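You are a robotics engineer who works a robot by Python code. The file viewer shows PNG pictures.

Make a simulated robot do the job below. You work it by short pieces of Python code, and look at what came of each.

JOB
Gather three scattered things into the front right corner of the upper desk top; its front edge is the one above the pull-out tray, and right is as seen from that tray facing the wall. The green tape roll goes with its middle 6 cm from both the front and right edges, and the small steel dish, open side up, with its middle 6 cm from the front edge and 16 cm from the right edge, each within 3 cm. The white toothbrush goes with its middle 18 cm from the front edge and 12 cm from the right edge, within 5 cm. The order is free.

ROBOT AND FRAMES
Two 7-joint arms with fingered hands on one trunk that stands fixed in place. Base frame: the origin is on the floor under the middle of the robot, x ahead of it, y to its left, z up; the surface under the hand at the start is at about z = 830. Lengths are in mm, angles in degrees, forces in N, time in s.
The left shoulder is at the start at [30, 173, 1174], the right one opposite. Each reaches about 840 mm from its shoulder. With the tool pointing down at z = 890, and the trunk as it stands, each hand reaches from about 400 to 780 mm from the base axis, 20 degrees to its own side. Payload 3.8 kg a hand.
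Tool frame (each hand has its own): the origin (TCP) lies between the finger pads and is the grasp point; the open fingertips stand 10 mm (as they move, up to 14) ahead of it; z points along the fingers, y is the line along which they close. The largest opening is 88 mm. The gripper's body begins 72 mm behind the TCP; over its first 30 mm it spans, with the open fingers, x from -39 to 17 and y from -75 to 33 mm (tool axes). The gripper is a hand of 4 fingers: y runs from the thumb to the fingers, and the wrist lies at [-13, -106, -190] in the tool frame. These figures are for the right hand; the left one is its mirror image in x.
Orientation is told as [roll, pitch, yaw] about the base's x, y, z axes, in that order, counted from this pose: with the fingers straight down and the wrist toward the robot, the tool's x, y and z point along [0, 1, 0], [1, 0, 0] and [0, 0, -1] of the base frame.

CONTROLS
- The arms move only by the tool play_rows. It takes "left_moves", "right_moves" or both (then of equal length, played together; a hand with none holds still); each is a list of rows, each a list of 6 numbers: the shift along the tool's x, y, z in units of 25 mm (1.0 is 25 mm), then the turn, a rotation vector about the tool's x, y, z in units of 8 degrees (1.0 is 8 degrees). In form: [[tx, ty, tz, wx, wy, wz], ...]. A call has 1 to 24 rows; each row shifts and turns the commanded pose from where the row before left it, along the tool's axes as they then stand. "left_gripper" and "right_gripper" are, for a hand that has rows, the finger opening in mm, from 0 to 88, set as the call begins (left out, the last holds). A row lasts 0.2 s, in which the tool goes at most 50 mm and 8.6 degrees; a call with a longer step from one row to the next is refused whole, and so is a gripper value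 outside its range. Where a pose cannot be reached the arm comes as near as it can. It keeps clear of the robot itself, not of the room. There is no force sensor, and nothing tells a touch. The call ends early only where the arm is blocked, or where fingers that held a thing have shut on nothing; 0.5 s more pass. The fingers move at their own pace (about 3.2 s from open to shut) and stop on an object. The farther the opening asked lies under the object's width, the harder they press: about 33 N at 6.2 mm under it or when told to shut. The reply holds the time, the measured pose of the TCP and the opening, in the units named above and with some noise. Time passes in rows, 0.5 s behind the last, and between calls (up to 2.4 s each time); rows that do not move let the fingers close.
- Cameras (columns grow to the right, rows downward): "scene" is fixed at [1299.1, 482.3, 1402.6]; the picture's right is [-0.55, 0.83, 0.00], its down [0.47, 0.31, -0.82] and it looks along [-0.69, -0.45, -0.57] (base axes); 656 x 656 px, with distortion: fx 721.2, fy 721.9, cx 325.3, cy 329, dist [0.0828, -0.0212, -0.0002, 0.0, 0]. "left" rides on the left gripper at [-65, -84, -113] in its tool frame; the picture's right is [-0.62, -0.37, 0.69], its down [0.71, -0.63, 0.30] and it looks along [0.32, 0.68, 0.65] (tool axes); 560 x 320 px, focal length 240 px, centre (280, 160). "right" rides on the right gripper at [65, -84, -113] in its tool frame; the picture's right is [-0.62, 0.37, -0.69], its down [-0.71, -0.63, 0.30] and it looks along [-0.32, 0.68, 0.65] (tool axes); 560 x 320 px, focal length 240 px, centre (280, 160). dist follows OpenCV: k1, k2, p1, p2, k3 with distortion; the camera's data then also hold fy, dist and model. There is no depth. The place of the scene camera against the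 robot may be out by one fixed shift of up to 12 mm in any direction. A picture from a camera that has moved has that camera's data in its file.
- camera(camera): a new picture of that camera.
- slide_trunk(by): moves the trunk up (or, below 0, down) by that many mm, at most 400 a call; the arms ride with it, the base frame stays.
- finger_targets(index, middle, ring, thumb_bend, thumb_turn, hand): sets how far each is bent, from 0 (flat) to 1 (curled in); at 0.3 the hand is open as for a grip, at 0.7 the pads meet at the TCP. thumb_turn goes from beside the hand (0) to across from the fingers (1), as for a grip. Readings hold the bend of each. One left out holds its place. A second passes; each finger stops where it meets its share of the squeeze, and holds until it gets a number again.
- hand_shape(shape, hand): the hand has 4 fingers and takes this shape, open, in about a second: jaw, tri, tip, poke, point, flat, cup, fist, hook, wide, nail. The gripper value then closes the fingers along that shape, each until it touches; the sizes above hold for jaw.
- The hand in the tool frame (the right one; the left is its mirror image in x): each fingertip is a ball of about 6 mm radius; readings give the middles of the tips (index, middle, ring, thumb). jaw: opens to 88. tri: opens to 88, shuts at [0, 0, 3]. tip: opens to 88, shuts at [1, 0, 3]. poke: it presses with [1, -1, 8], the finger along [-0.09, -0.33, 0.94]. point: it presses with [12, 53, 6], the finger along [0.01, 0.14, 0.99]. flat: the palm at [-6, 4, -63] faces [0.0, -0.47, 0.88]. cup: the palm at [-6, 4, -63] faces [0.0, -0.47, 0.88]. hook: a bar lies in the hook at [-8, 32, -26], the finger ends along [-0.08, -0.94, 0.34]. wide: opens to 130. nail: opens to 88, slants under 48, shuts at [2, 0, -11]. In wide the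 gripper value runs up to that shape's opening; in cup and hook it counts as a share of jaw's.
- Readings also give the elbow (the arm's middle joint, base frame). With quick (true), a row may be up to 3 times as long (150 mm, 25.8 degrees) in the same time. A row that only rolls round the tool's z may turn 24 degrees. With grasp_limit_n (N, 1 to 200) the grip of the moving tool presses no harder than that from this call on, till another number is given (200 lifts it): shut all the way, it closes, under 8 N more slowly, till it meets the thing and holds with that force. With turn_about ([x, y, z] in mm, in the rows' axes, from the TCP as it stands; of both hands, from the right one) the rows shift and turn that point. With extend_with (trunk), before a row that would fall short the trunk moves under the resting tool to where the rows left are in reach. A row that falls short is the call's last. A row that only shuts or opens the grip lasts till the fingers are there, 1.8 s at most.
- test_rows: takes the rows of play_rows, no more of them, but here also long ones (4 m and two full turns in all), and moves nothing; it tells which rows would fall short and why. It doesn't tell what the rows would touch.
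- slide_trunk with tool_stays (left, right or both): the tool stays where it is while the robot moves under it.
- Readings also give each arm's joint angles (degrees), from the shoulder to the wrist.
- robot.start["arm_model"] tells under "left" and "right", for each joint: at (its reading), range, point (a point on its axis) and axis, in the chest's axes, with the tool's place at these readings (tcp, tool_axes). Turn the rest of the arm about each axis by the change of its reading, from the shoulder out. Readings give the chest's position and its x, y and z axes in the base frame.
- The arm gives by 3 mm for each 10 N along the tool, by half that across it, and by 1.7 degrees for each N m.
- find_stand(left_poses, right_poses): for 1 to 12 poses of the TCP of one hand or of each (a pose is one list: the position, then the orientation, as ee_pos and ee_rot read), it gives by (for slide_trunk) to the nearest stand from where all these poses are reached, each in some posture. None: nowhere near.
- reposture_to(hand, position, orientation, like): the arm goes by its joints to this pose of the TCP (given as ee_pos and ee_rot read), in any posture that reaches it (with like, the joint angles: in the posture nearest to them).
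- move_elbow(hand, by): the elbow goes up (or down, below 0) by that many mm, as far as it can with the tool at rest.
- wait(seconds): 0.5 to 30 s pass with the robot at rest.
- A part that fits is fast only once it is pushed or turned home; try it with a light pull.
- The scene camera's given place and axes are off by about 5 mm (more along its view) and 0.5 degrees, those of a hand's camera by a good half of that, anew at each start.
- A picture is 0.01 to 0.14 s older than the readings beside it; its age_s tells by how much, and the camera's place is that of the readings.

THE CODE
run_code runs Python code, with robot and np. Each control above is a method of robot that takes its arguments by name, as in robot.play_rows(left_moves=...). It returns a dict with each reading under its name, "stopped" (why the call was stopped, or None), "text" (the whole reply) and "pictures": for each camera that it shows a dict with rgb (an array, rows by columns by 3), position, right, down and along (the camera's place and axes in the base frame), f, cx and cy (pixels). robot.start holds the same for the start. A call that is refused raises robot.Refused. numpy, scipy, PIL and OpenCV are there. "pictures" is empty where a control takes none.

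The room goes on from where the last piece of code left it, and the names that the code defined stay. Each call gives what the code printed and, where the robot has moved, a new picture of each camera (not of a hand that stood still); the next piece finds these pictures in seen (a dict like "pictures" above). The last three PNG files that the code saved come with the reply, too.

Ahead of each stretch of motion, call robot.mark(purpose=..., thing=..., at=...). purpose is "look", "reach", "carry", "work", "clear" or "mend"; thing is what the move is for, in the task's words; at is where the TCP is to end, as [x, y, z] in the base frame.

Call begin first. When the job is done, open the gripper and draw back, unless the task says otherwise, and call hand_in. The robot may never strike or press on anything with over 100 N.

Request:
begin()

```text
The code runs in /workdir/runs/start0.
time: 0.0
left_ee_pos: [434.3, 169.3, 1075.3]
left_ee_rot: [0.0, 0.0, 0.0]
left_finger_gap: 87.7
left_shape: jaw
left_bend: [0.3, 0.3, 0.3, 0.3, 0.97]
left_fingertips: [[-3.8, 48.7, 2.0], [8.3, 50.3, 3.4], [23.5, 50.1, 0.2], [-0.1, -50.0, 0.7]]
left_joint angles: [-6.7, 10.9, -2.2, 133.3, -95.4, 18.4, 87.3]
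left_elbow: [123.3, 270.4, 1465.4]
right_ee_pos: [413.9, -242.4, 1047.1]
right_ee_rot: [0.0, 0.0, 0.0]
right_finger_gap: 87.3
right_shape: jaw
right_bend: [0.3, 0.3, 0.3, 0.3, 0.97]
right_fingertips: [[5.7, 49.3, 2.1], [-7.7, 50.6, 2.0], [-22.7, 49.7, -0.2], [-0.4, -50.4, 1.2]]
right_joint angles: [16.2, 9.1, 5.5, 136.5, -122.4, 11.5, 101.5]
right_elbow: [116.4, -298.9, 1458.3]
trunk travel left (down, up): [-180.0, 410.0]
chest position: [0.6, -0.1, 1172.7]
chest axes: [[1.0, 0.0, -0.0002], [0.0, 1.0, 0.0], [0.0002, 0.0, 1.0]]
at 0 s; pictures: scene, right, left
```

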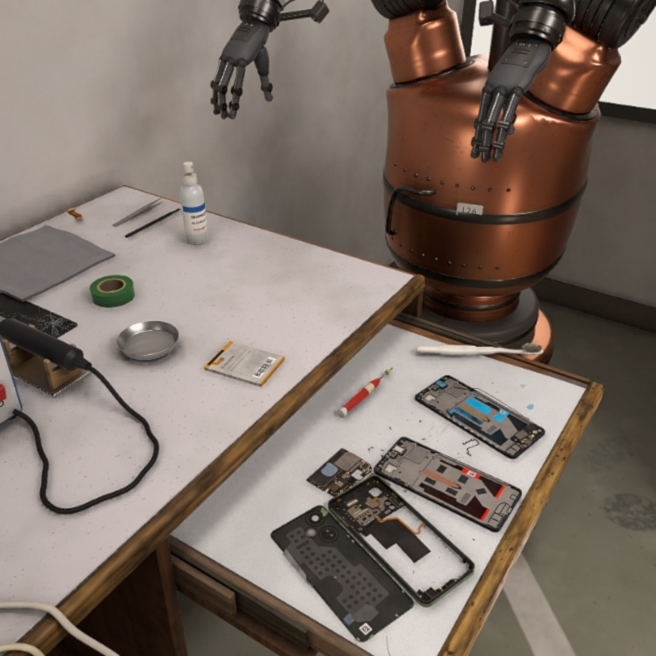

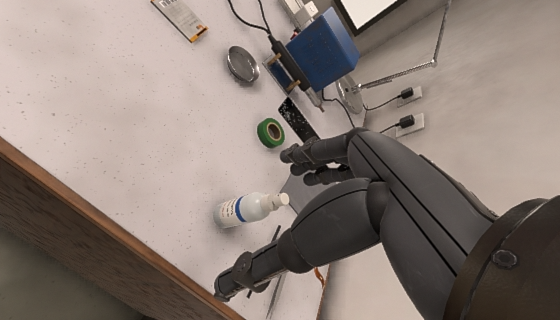

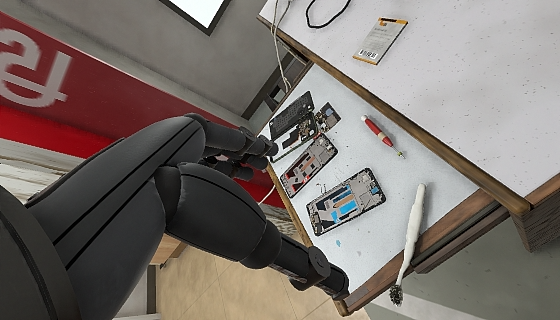

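```python
import cv2, json
from PIL import Image
print(robot.start.keys())
P0=robot.start['pictures']
for k,p in P0.items():
    print(k,{a:(b if a!='rgb' else b.shape) for a,b in p.items()})
print(robot.start['arm_model'])
def up(p,name,box=None,s=2):
    im=Image.fromarray(p['rgb'] if isinstance(p,dict) else p)
    if box: im=im.crop(box)
    im=im.resize((int(im.width*s),int(im.height*s)),Image.BICUBIC); im.save(name)
up(P0['scene'],'s.png',s=2);up(P0['left'],'l.png',s=2.5);up(P0['right'],'r.png',s=2.5)
```

```text
dict_keys(['stopped', 'text', 'time', 'left_ee_pos', 'left_ee_rot', 'left_finger_gap', 'left_shape', 'left_bend', 'left_fingertips', 'left_joint angles', 'left_elbow', 'right_ee_pos', 'right_ee_rot', 'right_finger_gap', 'right_shape', 'right_bend', 'right_fingertips', 'right_joint angles', 'right_elbow', 'trunk travel left (down, up)', 'chest position', 'chest axes', 'pictures', 'arm_model'])
scene {'position': array([1299.1,  482.3, 1402.6]), 'right': array([-0.5505,  0.8348,  0.    ]), 'down': array([ 0.4724,  0.3115, -0.8245]), 'along': array([-0.6883, -0.4539, -0.5658]), 'f': 721.2, 'cx': 325.3, 'cy': 329.0, 'fy': 721.9, 'dist': array([ 0.0828, -0.0212, -0.0002,  0.    ,  0.    ]), 'model': 'radial', 'age_s': 0.099, 'rgb': (656, 656, 3)}
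right {'position': array([ 331.6, -177.1, 1159.8]), 'right': array([ 0.3679, -0.6203,  0.6927]), 'down': array([-0.6313, -0.7137, -0.3037]), 'along': array([ 0.6827, -0.3255, -0.6542]), 'f': 239.6, 'cx': 280.0, 'cy': 160.0, 'age_s': 0.049, 'rgb': (320, 560, 3)}
left {'position': array([ 349.8,  103. , 1188.9]), 'right': array([-0.3699, -0.6199, -0.6921]), 'down': array([-0.6293,  0.7152, -0.3043]), 'along': array([ 0.6836,  0.3229, -0.6546]), 'f': 239.6, 'cx': 280.0, 'cy': 160.0, 'age_s': 0.018, 'rgb': (320, 560, 3)}
{'left': {'at': [-6.68, 10.94, -2.22, 133.31, -95.39, 18.42, 87.26], 'range': [[-129.0, 129.0], [-84.0, 118.0], [-147.0, 147.0], [2.0, 147.0], [-164.0, 164.0], [-115.0, 115.0], [-172.0, 172.0]], 'point': [[29.8, 119.2, -148.3], [29.8, 173.5, 0.3], [48.0, 204.0, 90.2], [125.2, 270.5, 294.7], [209.4, 245.3, 243.7], [327.5, 181.4, 92.2], [369.6, 181.4, 36.3]], 'axis': [[-0.0002, 0.3429, 0.9394], [0.1164, 0.933, -0.3406], [-0.1883, -0.316, -0.9299], [0.0785, 0.939, -0.3349], [-0.5831, 0.3157, 0.7485], [0.7977, 0.0478, 0.6012], [-0.6019, 0.0001, 0.7986]], 'slides': [False, False, False, False, False, False, False], 'tcp': [433.4, 168.8, -97.6], 'tool_axes': [[0.0001, 1.0, 0.0], [1.0, -0.0001, 0.0001], [0.0001, -0.0001, -1.0]]}, 'right': {'at': [16.17, 9.15, 5.47, 136.46, -122.45, 11.46, 101.51], 'range': [[-129.0, 129.0], [-84.0, 118.0], [-147.0, 147.0], [2.0, 147.0], [-164.0, 164.0], [-115.0, 115.0], [-172.0, 172.0]], 'point': [[29.8, -119.2, -148.3], [29.8, -173.4, 0.3], [44.5, -210.2, 88.5], [113.4, -300.1, 286.9], [195.2, -293.9, 227.0], [308.1, -254.4, 63.7], [350.2, -254.4, 7.8]], 'axis': [[0.0002, 0.3429, -0.9394], [0.2785, 0.9022, 0.3294], [0.1525, -0.3801, 0.9123], [0.1869, 0.9175, 0.3511], [0.558, 0.195, -0.8066], [-0.7826, -0.1997, -0.5897], [0.6017, 0.0003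, -0.7987]], 'slides': [False, False, False, False, False, False, False], 'tcp': [414.0, -241.7, -126.1], 'tool_axes': [[-0.0003, 1.0, 0.0002], [1.0, 0.0003, -0.0001], [-0.0001, 0.0002, -1.0]]}}
at 0 s; pictures: s.png, l.png, r.png
```

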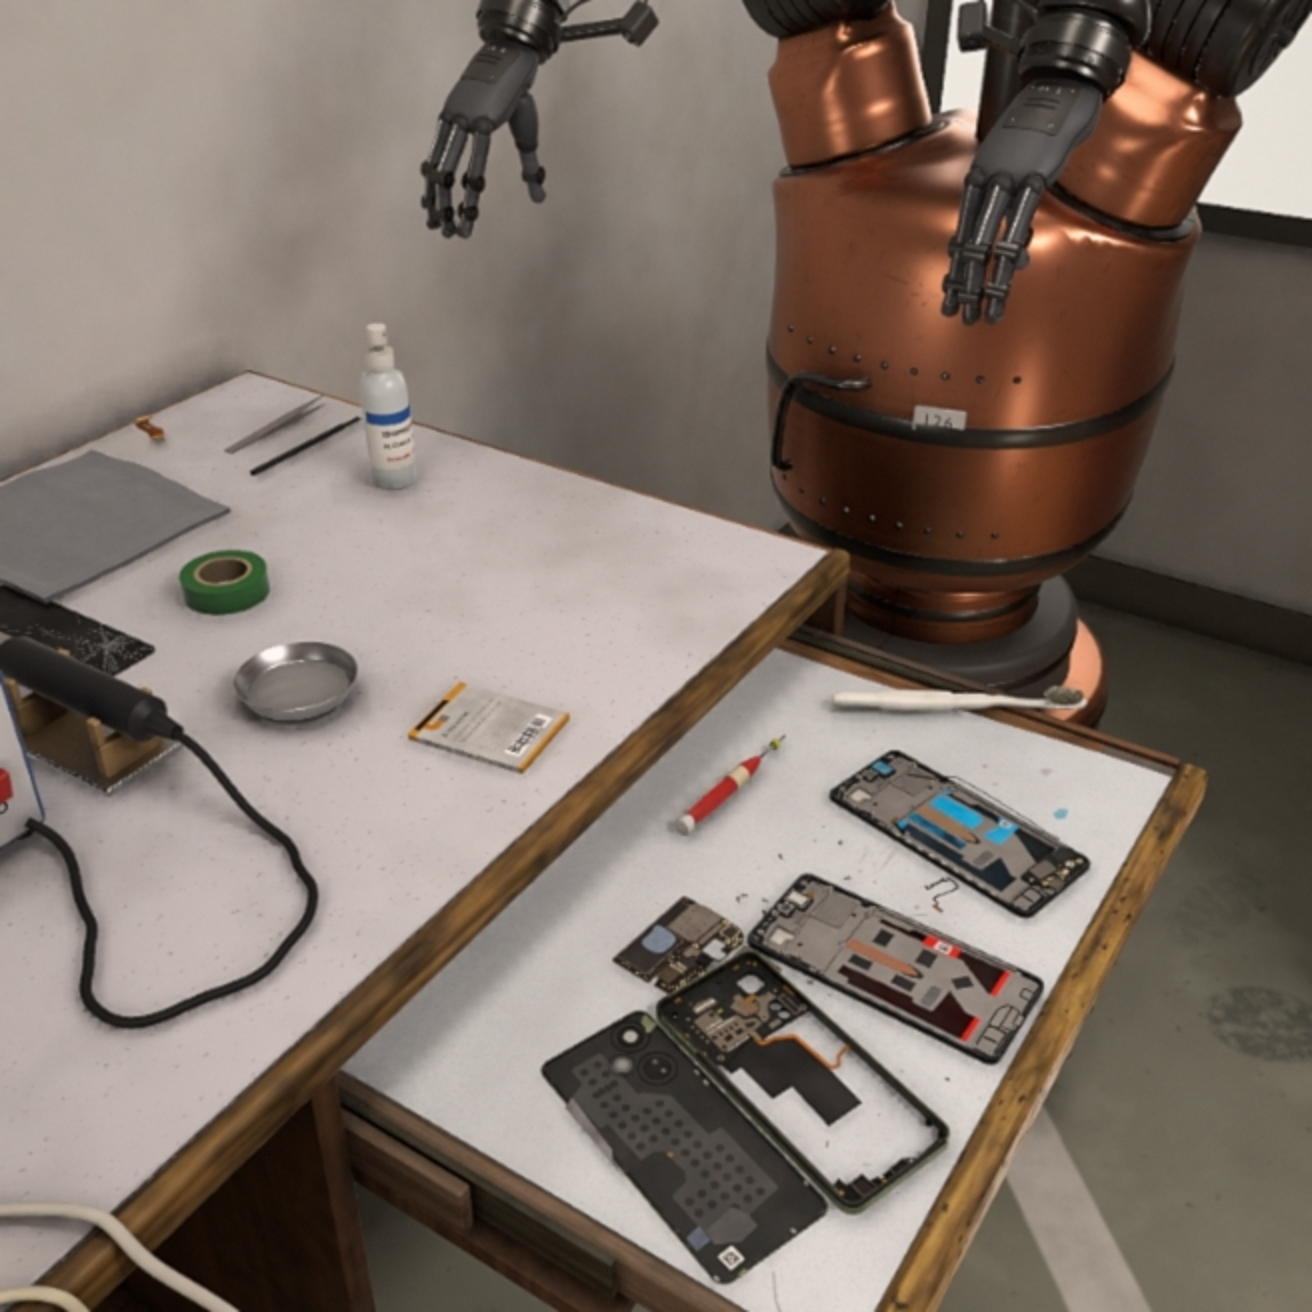

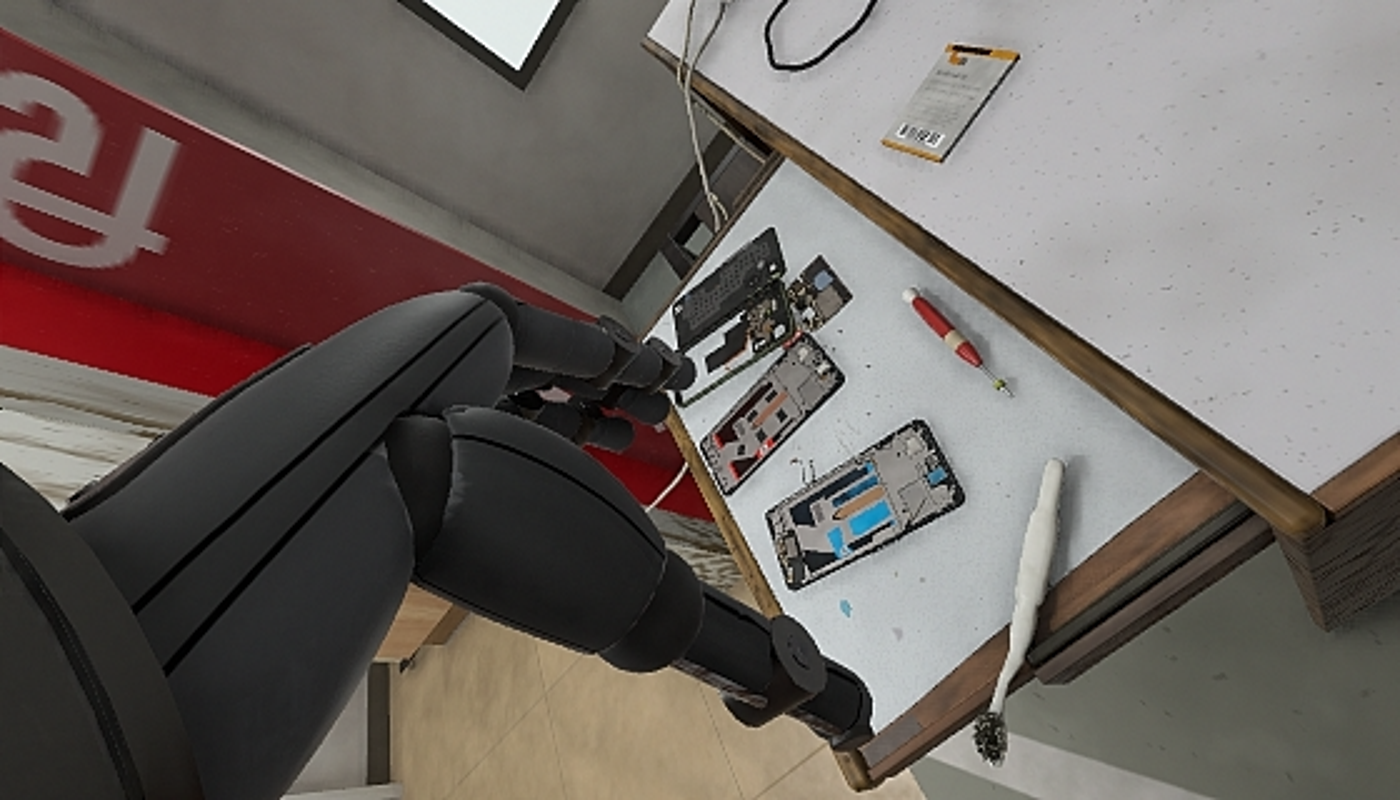

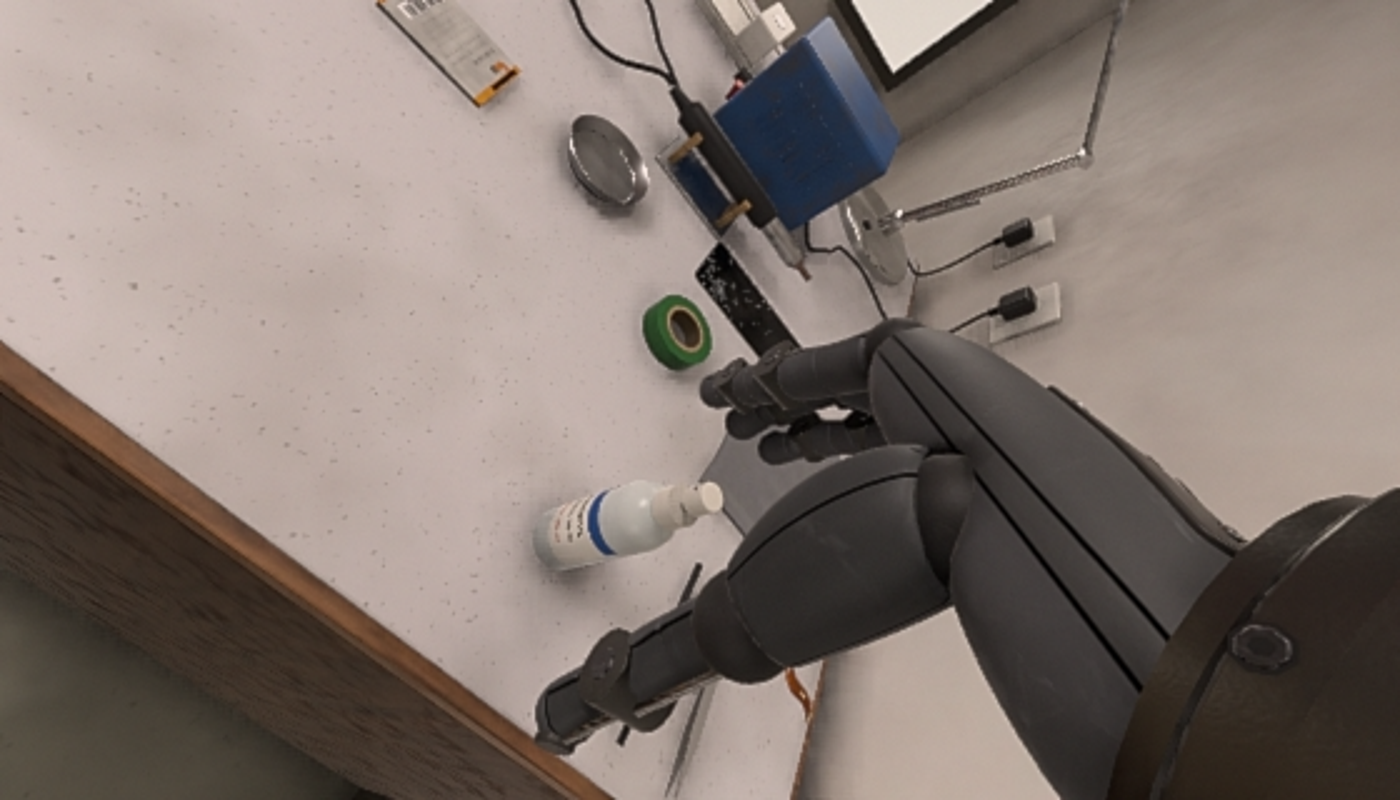

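```python
def ray(p,uv):
    fy=p.get('fy',p['f'])
    K=np.array([[p['f'],0,p['cx']],[0,fy,p['cy']],[0,0,1.]])
    d=np.array(p.get('dist',np.zeros(5)),float)
    x,y=cv2.undistortPoints(np.array([[uv]],float),K,d)[0,0]
    v=np.array(p['right'])*x+np.array(p['down'])*y+np.array(p['along'])
    return np.array(p['position'],float),v/np.linalg.norm(v)
def onz(p,uv,z):
    o,v=ray(p,uv); return o+v*(z-o[2])/v[2]
def proj(p,X):
    X=np.atleast_2d(X).astype(float)-p['position']
    c=np.stack([X@p['right'],X@p['down'],X@p['along']],1)
    fy=p.get('fy',p['f'])
    K=np.array([[p['f'],0,p['cx']],[0,fy,p['cy']],[0,0,1.]])
    d=np.array(p.get('dist',np.zeros(5)),float)
    return cv2.projectPoints(c,np.zeros(3),np.zeros(3),K,d)[0][:,0]
def tri(*obs):
    A=np.zeros((3,3));b=np.zeros(3);R=[]
    for p,uv in obs:
        o,v=ray(p,uv);M=np.eye(3)-np.outer(v,v);A+=M;b+=M@o;R.append((o,M))
    X=np.linalg.solve(A,b)
    return X.round(1),[round(float(np.linalg.norm(M@(X-o))),1) for o,M in R]
np.set_printoptions(precision=1,suppress=True)
def crop(p,box,s=8,name=None,pts=None,grid=10):
    x0,y0,x1,y1=box
    im=cv2.resize(p['rgb'][y0:y1,x0:x1],None,fx=s,fy=s,interpolation=cv2.INTER_CUBIC).copy()
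    if grid:
        for x in range((x0//grid+1)*grid,x1,grid):
            X=int((x-x0+.5)*s);cv2.line(im,(X,0),(X,8),(255,255,0),1);cv2.putText(im,str(x),(X-12,20),0,.38,(255,0,0),1)
        for y in range((y0//grid+1)*grid,y1,grid):
            Y=int((y-y0+.5)*s);cv2.line(im,(0,Y),(8,Y),(255,255,0),1);cv2.putText(im,str(y),(10,Y+4),0,.38,(255,0,0),1)
    if pts is not None:
        for u,v in proj(p,pts):
            cv2.circle(im,(int((u-x0+.5)*s),int((v-y0+.5)*s)),2,(255,0,255),-1)
    if name: Image.fromarray(im).save(name)
    return im
S,L,R=P0['scene'],P0['left'],P0['right']
f=lambda u,v,s:((u+.5)/s-.5,(v+.5)/s-.5)
print('corner',tri((S,f(833,550,2)),(L,f(1310,495,2.5))))
print('bat',tri((S,f(461,682,2)),(L,f(1021,53,2.5)),(R,f(478,106,2.5))))
print('bat',tri((S,f(571,714,2)),(L,f(942,160,2.5)),(R,f(377,4,2.5))))
print('bat',tri((S,f(409,734,2)),(L,f(948,44,2.5)),(R,f(520,70,2.5))))
print('bat',tri((S,f(523,768,2)),(L,f(882,142,2.5))))
print('tape',tri((S,f(223,570,2)),(R,f(686,327,2.5))))
print('dish',tri((S,f(295,678,2)),(R,f(609,160,2.5))))
print('brush end',tri((S,f(834,699,2)),(L,f(1056,461,2.5))))
print('brush head',tri((S,f(1084,702,2)),(L,f(990,762,2.5))))
print('screwdriver',tri((S,f(684,824,2)),(L,f(909,295,2.5))),tri((S,f(776,744,2)),(L,f(999,384,2.5))))
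print('blue spot',tri((S,f(1061,813,2)),(L,f(846,607,2.5))))
print('bottle top',tri((S,f(376,327,2)),(R,f(711,497,2.5))))
crop(S,(390,260,570,380),7,'a.png');crop(L,(360,160,560,320),7,'b.png');crop(S,(70,260,200,380),8,'c.png')
```

```text
corner (array([401.4,  57. , 832. ]), [3.7, 3.7])
bat (array([700.5, -69. , 834.6]), [2.5, 5.0, 3.0])
bat (array([689.5,  13.3, 834. ]), [3.5, 4.9, 1.9])
bat (array([765.1, -58.9, 835.6]), [2.5, 5.4, 3.2])
bat (array([753.7,  22.8, 835.8]), [3.6, 3.6])
tape (array([ 703., -288.,  848.]), [1.7, 1.7])
dish (array([ 769.4, -150.3,  843.5]), [1.5, 1.5])
brush end (array([501.5, 115.8, 771.5]), [2.7, 2.7])
brush head (array([394.6, 269.4, 764.4]), [1.7, 1.7])
screwdriver (array([679.7,  96.5, 770.1]), [3.1, 3.1]) (array([568.2, 103.6, 767.8]), [3.3, 3.3])
blue spot (array([522.8, 298.5, 761.8]), [2.6, 2.6])
bottle top (array([ 498.9, -306.2,  964.6]), [1.6, 1.6])
at 0 s; pictures: a.png, b.png, c.png
```

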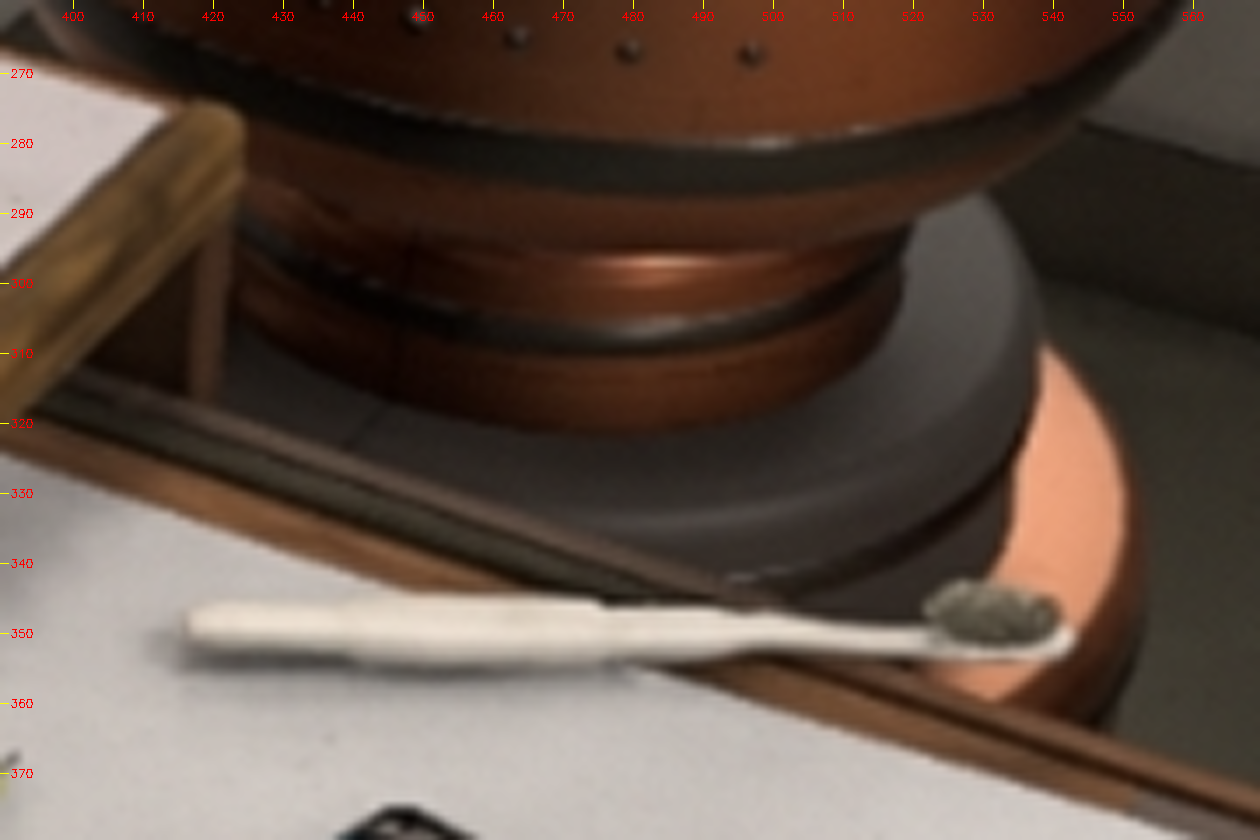

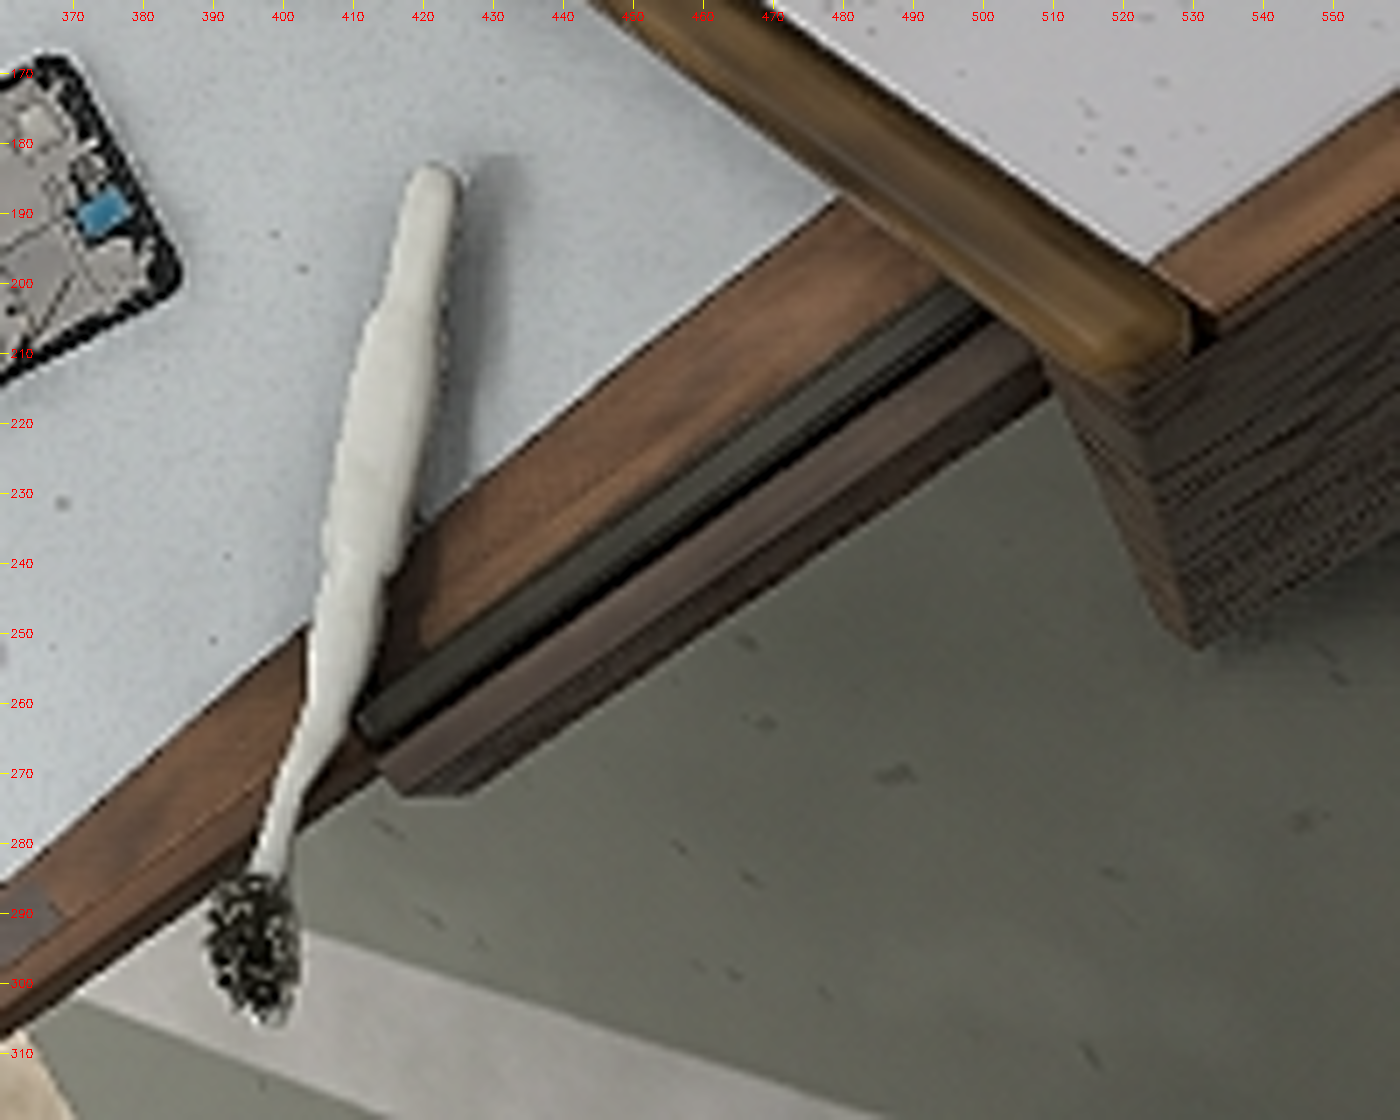

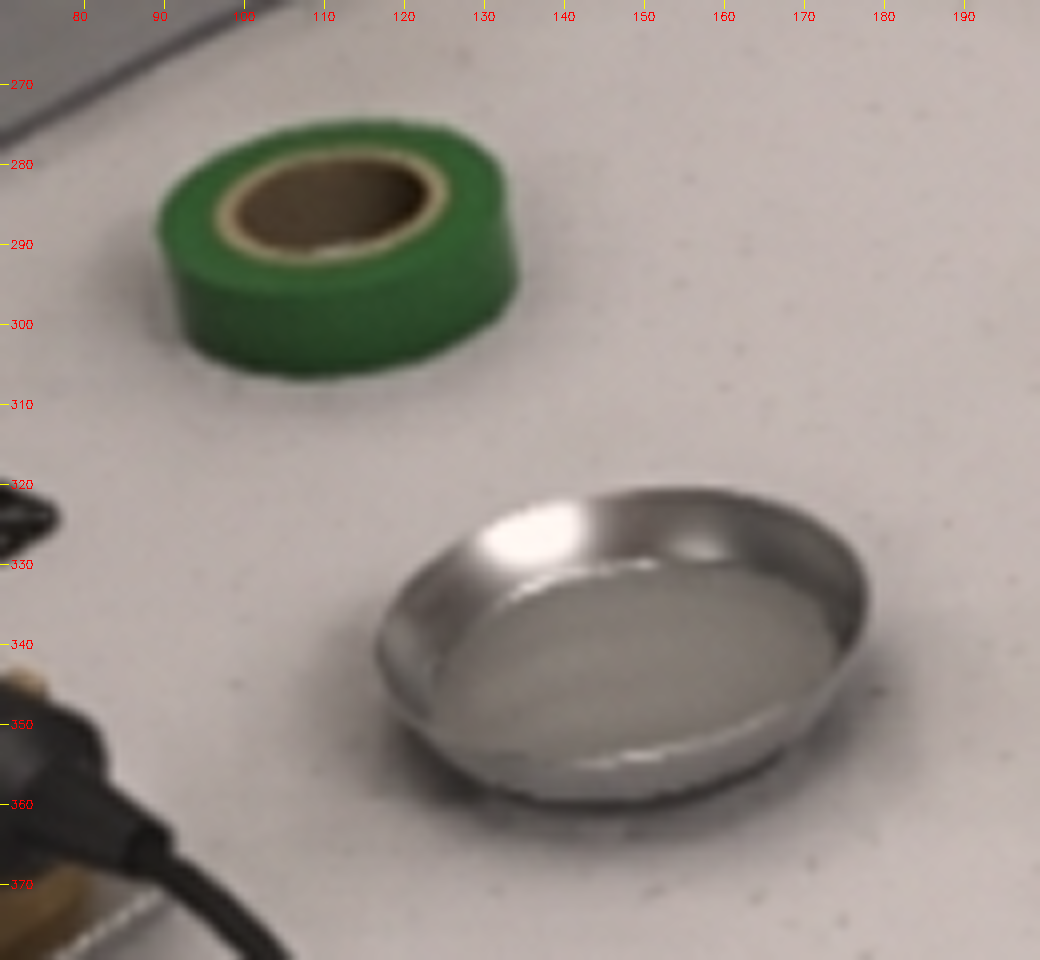

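```python
def avg(cam,n=6):
    ps=[robot.camera(camera=cam)['pictures'][cam] for _ in range(n)]
    p=dict(ps[-1]);p['rgb']=np.mean([q['rgb'] for q in ps],0).astype(np.uint8)
    for k in('position','right','down','along'): p[k]=np.mean([q[k] for q in ps],0)
    return p
S,L,R=avg('scene'),avg('left'),avg('right')
print(L['position'],R['position'])
def ortho(p,z,xr,yr,s=2,name=None,g=50):
    xs=np.arange(xr[1],xr[0],-1/s);ys=np.arange(yr[1],yr[0],-1/s)
    X,Y=np.meshgrid(xs,ys,indexing='ij')
    Q=np.stack([X.ravel(),Y.ravel(),np.full(X.size,z)],1)-p['position']
    a=Q@p['along'];x=Q@p['right']/a;y=Q@p['down']/a
    d=p.get('dist',np.zeros(5));r2=x*x+y*y;k=1+d[0]*r2+d[1]*r2*r2
    u=(x*k+2*d[2]*x*y)*p['f']+p['cx'];v=(y*k+d[2]*(r2+2*y*y))*p.get('fy',p['f'])+p['cy']
    u[a<=0]=-10
    im=cv2.remap(p['rgb'],u.reshape(X.shape).astype('f4'),v.reshape(X.shape).astype('f4'),cv2.INTER_CUBIC)
    ov=im.copy()
    for x in range(int(np.ceil(xr[0]/g)*g),int(xr[1]),g):
        r=int((xr[1]-x)*s);cv2.line(ov,(0,r),(im.shape[1],r),(0,200,255),1);cv2.putText(im,str(x),(2,r-2),0,.4,(255,0,0),1);cv2.putText(ov,str(x),(2,r-2),0,.4,(255,0,0),1)
    for y in range(int(np.ceil(yr[0]/g)*g),int(yr[1]),g):
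        c=int((yr[1]-y)*s);cv2.line(ov,(c,0),(c,im.shape[0]),(0,200,255),1);cv2.putText(im,str(y),(c+2,12),0,.4,(255,0,0),1);cv2.putText(ov,str(y),(c+2,12),0,.4,(255,0,0),1)
    im=cv2.addWeighted(im,.65,ov,.35,0)
    if name: Image.fromarray(im).save(name)
    return im
ortho(S,830,(350,900),(-450,150),2,'a.png');ortho(R,830,(350,900),(-450,150),2,'b.png');ortho(L,830,(350,900),(-450,150),2,'c.png')
from scipy.optimize import least_squares
def circ(p,uvs,z):
    Q=np.array([onz(p,uv,z)[:2] for uv in uvs])
    r=least_squares(lambda c:np.linalg.norm(Q-c[:2],axis=1)-c[2],[*Q.mean(0),30]);return r.x,r.fun
g=lambda pts,x0,y0,s:[(x0+(u+.5)/s-.5,y0+(v+.5)/s-.5) for u,v in pts]
print(circ(S,g([(159,228),(200,165),(280,128),(370,119),(460,130),(505,180),(460,250),(370,287),(270,295),(185,270)],70,260,8),849))
print(circ(S,g([(376,650),(410,585),(480,530),(570,498),(680,487),(780,503),(850,550),(870,600),(840,665),(770,718),(650,757),(520,762),(420,720)],70,260,8),844))
```

```text
[ 349.8  103.  1188.9] [ 331.6 -177.1 1159.8]
(array([ 704. , -288.7,   31.4]), array([-0.7, -0.2,  0.8, -0.3,  0.6, -0.8, -0.3,  0.5,  0.5, -0.1]))
(array([ 766.6, -153.9,   40.1]), array([ 0.1, -0.6,  0.3,  0.4,  0.1,  0.1, -0.4, -0. , -0.1,  0.1,  0.1,
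        0.7, -0.7]))
at 0 s; pictures: a.png, b.png, c.png
```

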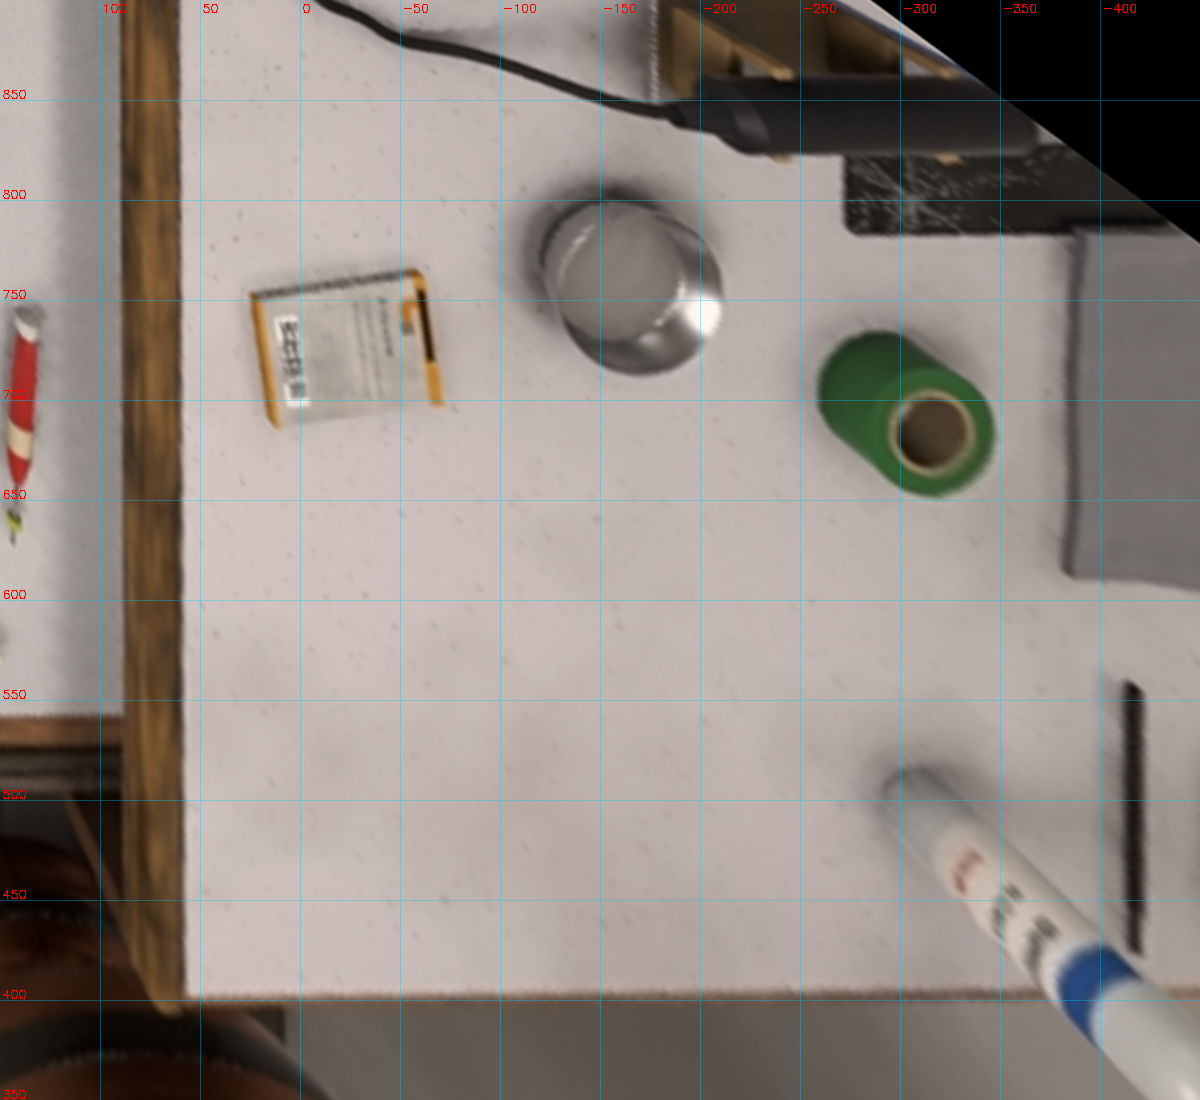

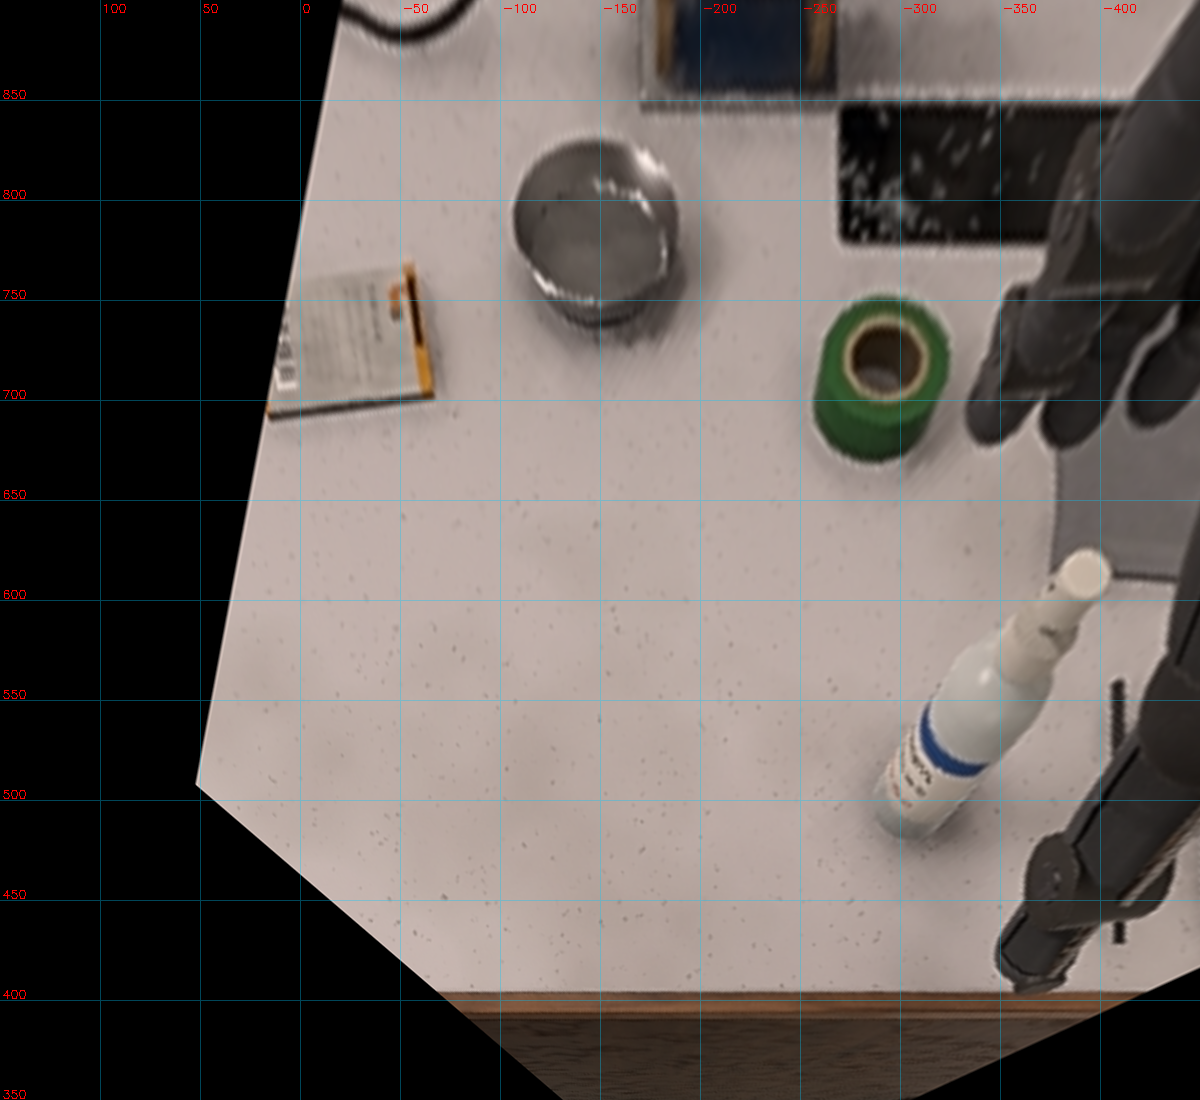

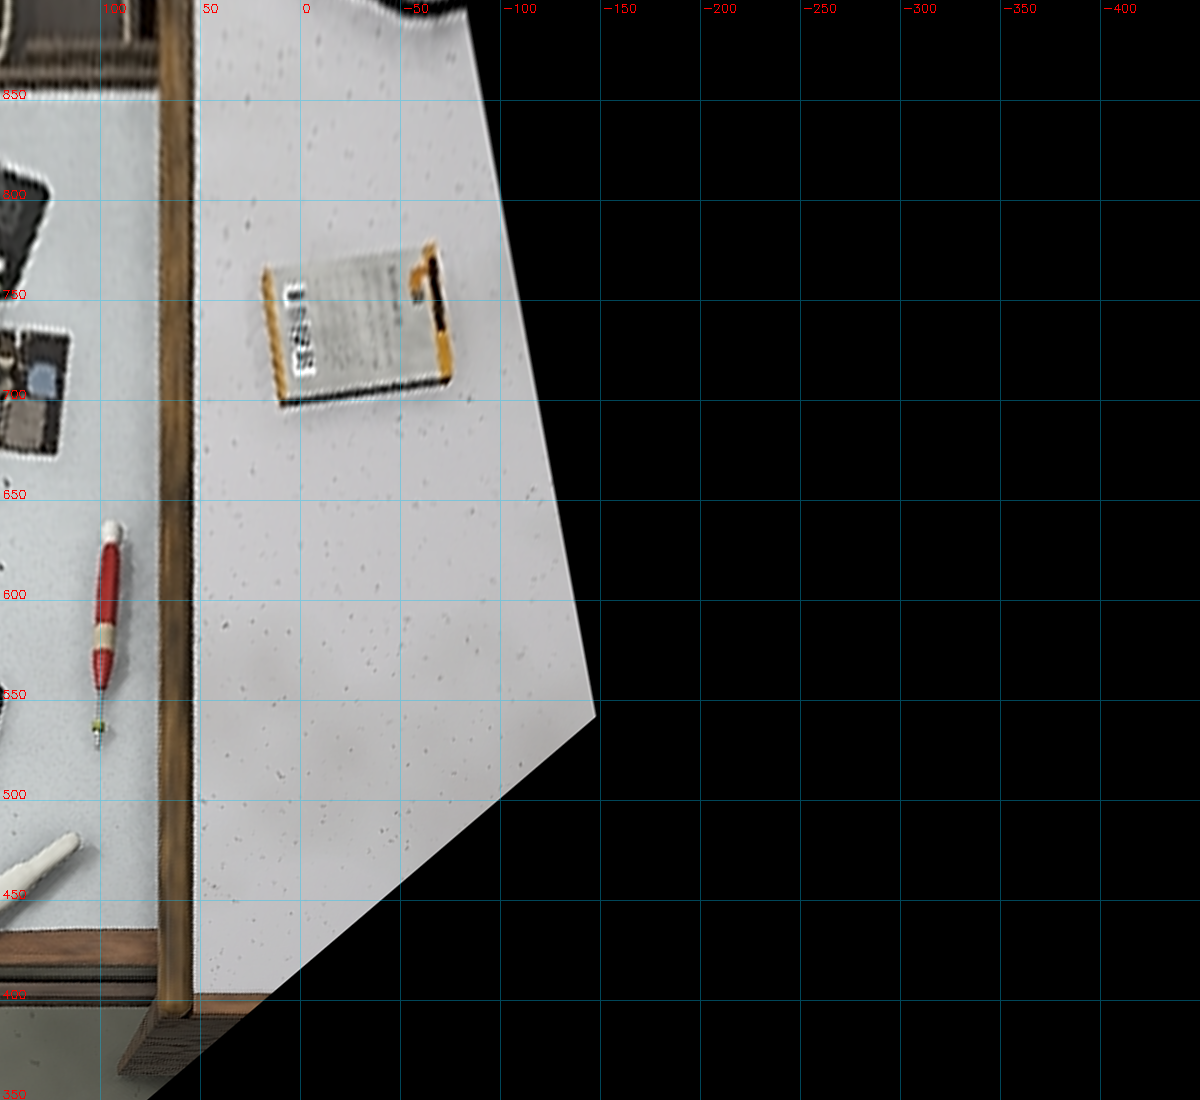

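```python
from scipy.spatial.transform import Rotation as Rot, Slerp
from scipy.interpolate import PchipInterpolator
R0=np.array([[0,1,0],[1,0,0],[0,0,-1.]])
def RM(rpy): return Rot.from_euler('xyz',rpy,degrees=True).as_matrix()@R0
def RPY(M): return Rot.from_matrix(M@R0.T).as_euler('xyz',degrees=True)
cmd={h:(np.array(robot.start[h+'_ee_pos'],float),RM(robot.start[h+'_ee_rot'])) for h in('left','right')}
def plan(start,wps,step=38,ang=7.0,ease=True):
    ps=np.array([start[0]]+[w[0] for w in wps],float);Ms=[start[1]]+[RM(w[1]) for w in wps]
    rr=Rot.from_matrix(Ms)
    d=[max(np.linalg.norm(ps[i+1]-ps[i])/(wps[i][2] if len(wps[i])>2 else step),np.degrees((rr[i].inv()*rr[i+1]).magnitude())/ang,1e-3) for i in range(len(wps))]
    t=np.r_[0,np.cumsum(d)];ip=PchipInterpolator(t,ps);sl=Slerp(t,rr)
    n=max(1,int(np.ceil(t[-1])))
    while True:
        u=np.linspace(0,1,n+1)
        if ease: u=.6*u+.4*(3*u*u-2*u**3)
        tt=np.clip(u*t[-1],0,t[-1]);P=ip(tt);M=sl(tt).as_matrix()
        rows=np.array([np.r_[M[i].T@(P[i+1]-P[i])/25,Rot.from_matrix(M[i].T@M[i+1]).as_rotvec(degrees=True)/8] for i in range(n)])
        if np.linalg.norm(rows[:,:3],axis=1).max()<1.9 and np.linalg.norm(rows[:,3:],axis=1).max()<1.05: break
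        n+=1
    return rows.tolist(),P,M
last=robot.start
def show(r,h):
    print('t',r['time'],'stopped',r['stopped'])
    for k in('ee_pos','ee_rot','finger_gap','fingertips','bend','joint angles','elbow'): print(' ',k,r[h+'_'+k])
    print('  chest',r['chest position'])
def go(h,wps,grip=None,step=38,ang=7.0,**kw):
    global last
    rows,P,M=plan(cmd[h],wps,step,ang)
    assert len(rows)<=24,len(rows)
    a={h+'_moves':rows}
    if grip is not None:a[h+'_gripper']=grip
    last=robot.play_rows(**a,**kw);cmd[h]=(P[-1],M[-1]);print(len(rows),'rows');show(last,h)
    if last['stopped']: print(last['text'])
    return last
def grip(h,g,n=1,**kw):
    global last
    last=robot.play_rows(**{h+'_moves':[[0]*6]*n,h+'_gripper':g},**kw);show(last,h);return last
def test(h,wps,start=None,**kw):
    rows,P,M=plan(cmd[h],wps,**kw);print(len(rows));print(robot.test_rows(**{h+'_moves':rows})['text']);return P
def testlong(h,wps):
    p,M=cmd[h];rows=[]
    for q,o in wps:
        N=RM(o);rows.append(np.r_[M.T@(np.array(q)-p)/25,Rot.from_matrix(M.T@N).as_rotvec(degrees=True)/8].tolist());p,M=np.array(q,float),N
    print(robot.test_rows(**{h+'_moves':rows})['text'])
testlong('right',[([600,-260,1020],[0,0,-5]),([703,-283,900],[0,0,-10]),([703,-283,843],[0,0,-10]),([690,-270,900],[0,0,-10]),([460,6,890],[0,0,25]),([460,6,843],[0,0,25])])
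testlong('left',[([465,170,850],[0,0,35]),([465,170,774],[0,0,35]),([465,170,900],[0,0,35]),([520,-114,900],[0,0,-70]),([520,-114,843],[0,0,-70]),([520,-114,843],[0,0,-90])])
for o in([0,0,-5],[10,-3,-20],[12,-3,-22],[12,-4,-22],[15,-4,-25]):
    M=RM(o);w=np.array([768,-147,841])+M@[-13,-106,-190]
    print(o,w,np.linalg.norm(w[:2]-[30,-173]),[(M@t)[2].round(1) for t in([5,45,3],[-9,46,4],[-23,42,1],[0,-46,2])],robot.find_stand(right_poses=[[768,-147,841]+o])['text'])
```

```text
every row is in reach
right fingertips at the last pose, as now bent (base frame): [[502.0, 32.0, 841.0], [509.0, 20.0, 840.0], [515.0, 7.0, 843.0], [415.0, -14.0, 842.0]]
every row is in reach
left fingertips at the last pose, as now bent (base frame): [[514.0, -164.0, 841.0], [528.0, -165.0, 840.0], [542.0, -165.0, 843.0], [519.0, -65.0, 842.0]]
[0, 0, -5] [ 661.3 -150.7 1031. ] 631.6636706045638 [np.float64(-3.0), np.float64(-4.0), np.float64(-1.0), np.float64(-2.0)] by: None
[10, -3, -20] [ 643.8 -150.5 1020.1] 614.1864059846207 [np.float64(0.3), np.float64(-3.1), np.float64(-2.8), np.float64(-4.4)] by: None
[12, -3, -22] [ 641.4 -152.2 1018.3] 611.7590892074111 [np.float64(0.5), np.float64(-3.4), np.float64(-3.6), np.float64(-4.4)] by: None
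[12, -4, -22] [ 638.6 -151.  1016.3] 608.9478273523612 [np.float64(1.2), np.float64(-2.6), np.float64(-2.8), np.float64(-5.2)] by: None
[15, -4, -25] [ 634.7 -152.9 1013.3] 605.0184431554534 [np.float64(1.5), np.float64(-3.0), np.float64(-4.0), np.float64(-5.1)] by: None
at 0 s; pictures: scene
```

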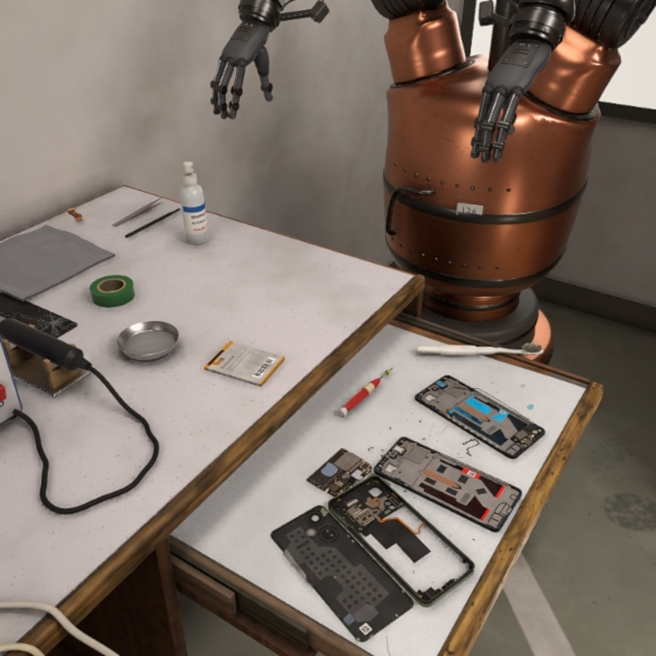

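```python
for o in([12,-3,-22],[15,-4,-25],[20,-5,-28],[0,-12,-5],[0,-16,-5],[0,-20,-5],[12,-8,-20]):
    M=RM(o);w=np.array([768,-147,841])+M@[-13,-106,-190]
    print(o,w,np.linalg.norm(w[:2]-[30,-173]).round(),np.linalg.norm(w-[30,-173,1173]).round(),robot.find_stand(right_poses=[[768,-147,841]+o])['text'])
    testlong('right',[([768,-147,841],o)])
    print('-- raised 150:');testlong('right',[([768,-147,991],o)])
```

```text
[12, -3, -22] [ 641.4 -152.2 1018.3] 612.0 631.0 by: None
right hand would fall short: row 1 (row 1: the arm is stretched; short by 8.0 mm and 0.0 degrees; the last pose is in reach with the trunk moved by -50.0 mm; with extend_with the robot looks for a place from which the rows are in reach)
right fingertips at the last pose, as now bent (base frame): [[816.0, -160.0, 843.0], [812.0, -173.0, 839.0], [806.0, -186.0, 839.0], [722.0, -127.0, 837.0]]
-- raised 150:
every row is in reach
right fingertips at the last pose, as now bent (base frame): [[816.0, -160.0, 993.0], [812.0, -173.0, 989.0], [806.0, -186.0, 989.0], [722.0, -127.0, 987.0]]
[15, -4, -25] [ 634.7 -152.9 1013.3] 605.0 626.0 by: None
every row is in reach
right fingertips at the last pose, as now bent (base frame): [[815.0, -162.0, 844.0], [810.0, -175.0, 839.0], [804.0, -188.0, 838.0], [723.0, -125.0, 836.0]]
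-- raised 150:
every row is in reach
right fingertips at the last pose, as now bent (base frame): [[815.0, -162.0, 994.0], [810.0, -175.0, 989.0], [804.0, -188.0, 988.0], [723.0, -125.0, 986.0]]
[20, -5, -28] [ 625.1 -158.5 1005.2] 595.0 618.0 by: None
every row is in reach
right fingertips at the last pose, as now bent (base frame): [[814.0, -164.0, 845.0], [809.0, -176.0, 839.0], [803.0, -189.0, 837.0], [724.0, -123.0, 836.0]]
-- raised 150:
every row is in reach
right fingertips at the last pose, as now bent (base frame): [[814.0, -164.0, 995.0], [809.0, -176.0, 989.0], [803.0, -189.0, 987.0], [725.0, -123.0, 986.0]]
[0, -12, -5] [ 624.2 -147.5 1004.8] 595.0 618.0 by: None
every row is in reach
right fingertips at the last pose, as now bent (base frame): [[817.0, -145.0, 849.0], [817.0, -159.0, 848.0], [815.0, -173.0, 851.0], [720.0, -142.0, 830.0]]
-- raised 150:
every row is in reach
right fingertips at the last pose, as now bent (base frame): [[817.0, -145.0, 999.0], [817.0, -159.0, 998.0], [815.0, -173.0, 1001.0], [720.0, -142.0, 980.0]]
[0, -16, -5] [ 613.2 -146.5  994.4] 584.0 610.0 by: -100.0
every row is in reach
right fingertips at the last pose, as now bent (base frame): [[816.0, -145.0, 852.0], [816.0, -159.0, 852.0], [814.0, -173.0, 855.0], [721.0, -142.0, 826.0]]
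-- raised 150:
every row is in reach
right fingertips at the last pose, as now bent (base frame): [[816.0, -145.0, 1002.0], [816.0, -159.0, 1002.0], [814.0, -173.0, 1005.0], [721.0, -142.0, 976.0]]
[0, -20, -5] [ 602.9 -145.6  983.3] 574.0 604.0 by: -100.0
every row is in reach
right fingertips at the last pose, as now bent (base frame): [[815.0, -145.0, 856.0], [815.0, -159.0, 855.0], [813.0, -173.0, 858.0], [722.0, -142.0, 823.0]]
-- raised 150:
every row is in reach
right fingertips at the last pose, as now bent (base frame): [[815.0, -145.0, 1006.0], [815.0, -159.0, 1005.0], [813.0, -173.0, 1008.0], [722.0, -142.0, 973.0]]
[12, -8, -20] [ 627.6 -151.5 1007.6] 598.0 620.0 by: None
every row is in reach
right fingertips at the last pose, as now bent (base frame): [[816.0, -158.0, 847.0], [813.0, -171.0, 843.0], [808.0, -184.0, 843.0], [722.0, -129.0, 833.0]]
-- raised 150:
every row is in reach
right fingertips at the last pose, as now bent (base frame): [[816.0, -158.0, 997.0], [813.0, -171.0, 993.0], [808.0, -185.0, 993.0], [722.0, -129.0, 983.0]]
at 0 s; pictures: scene
```

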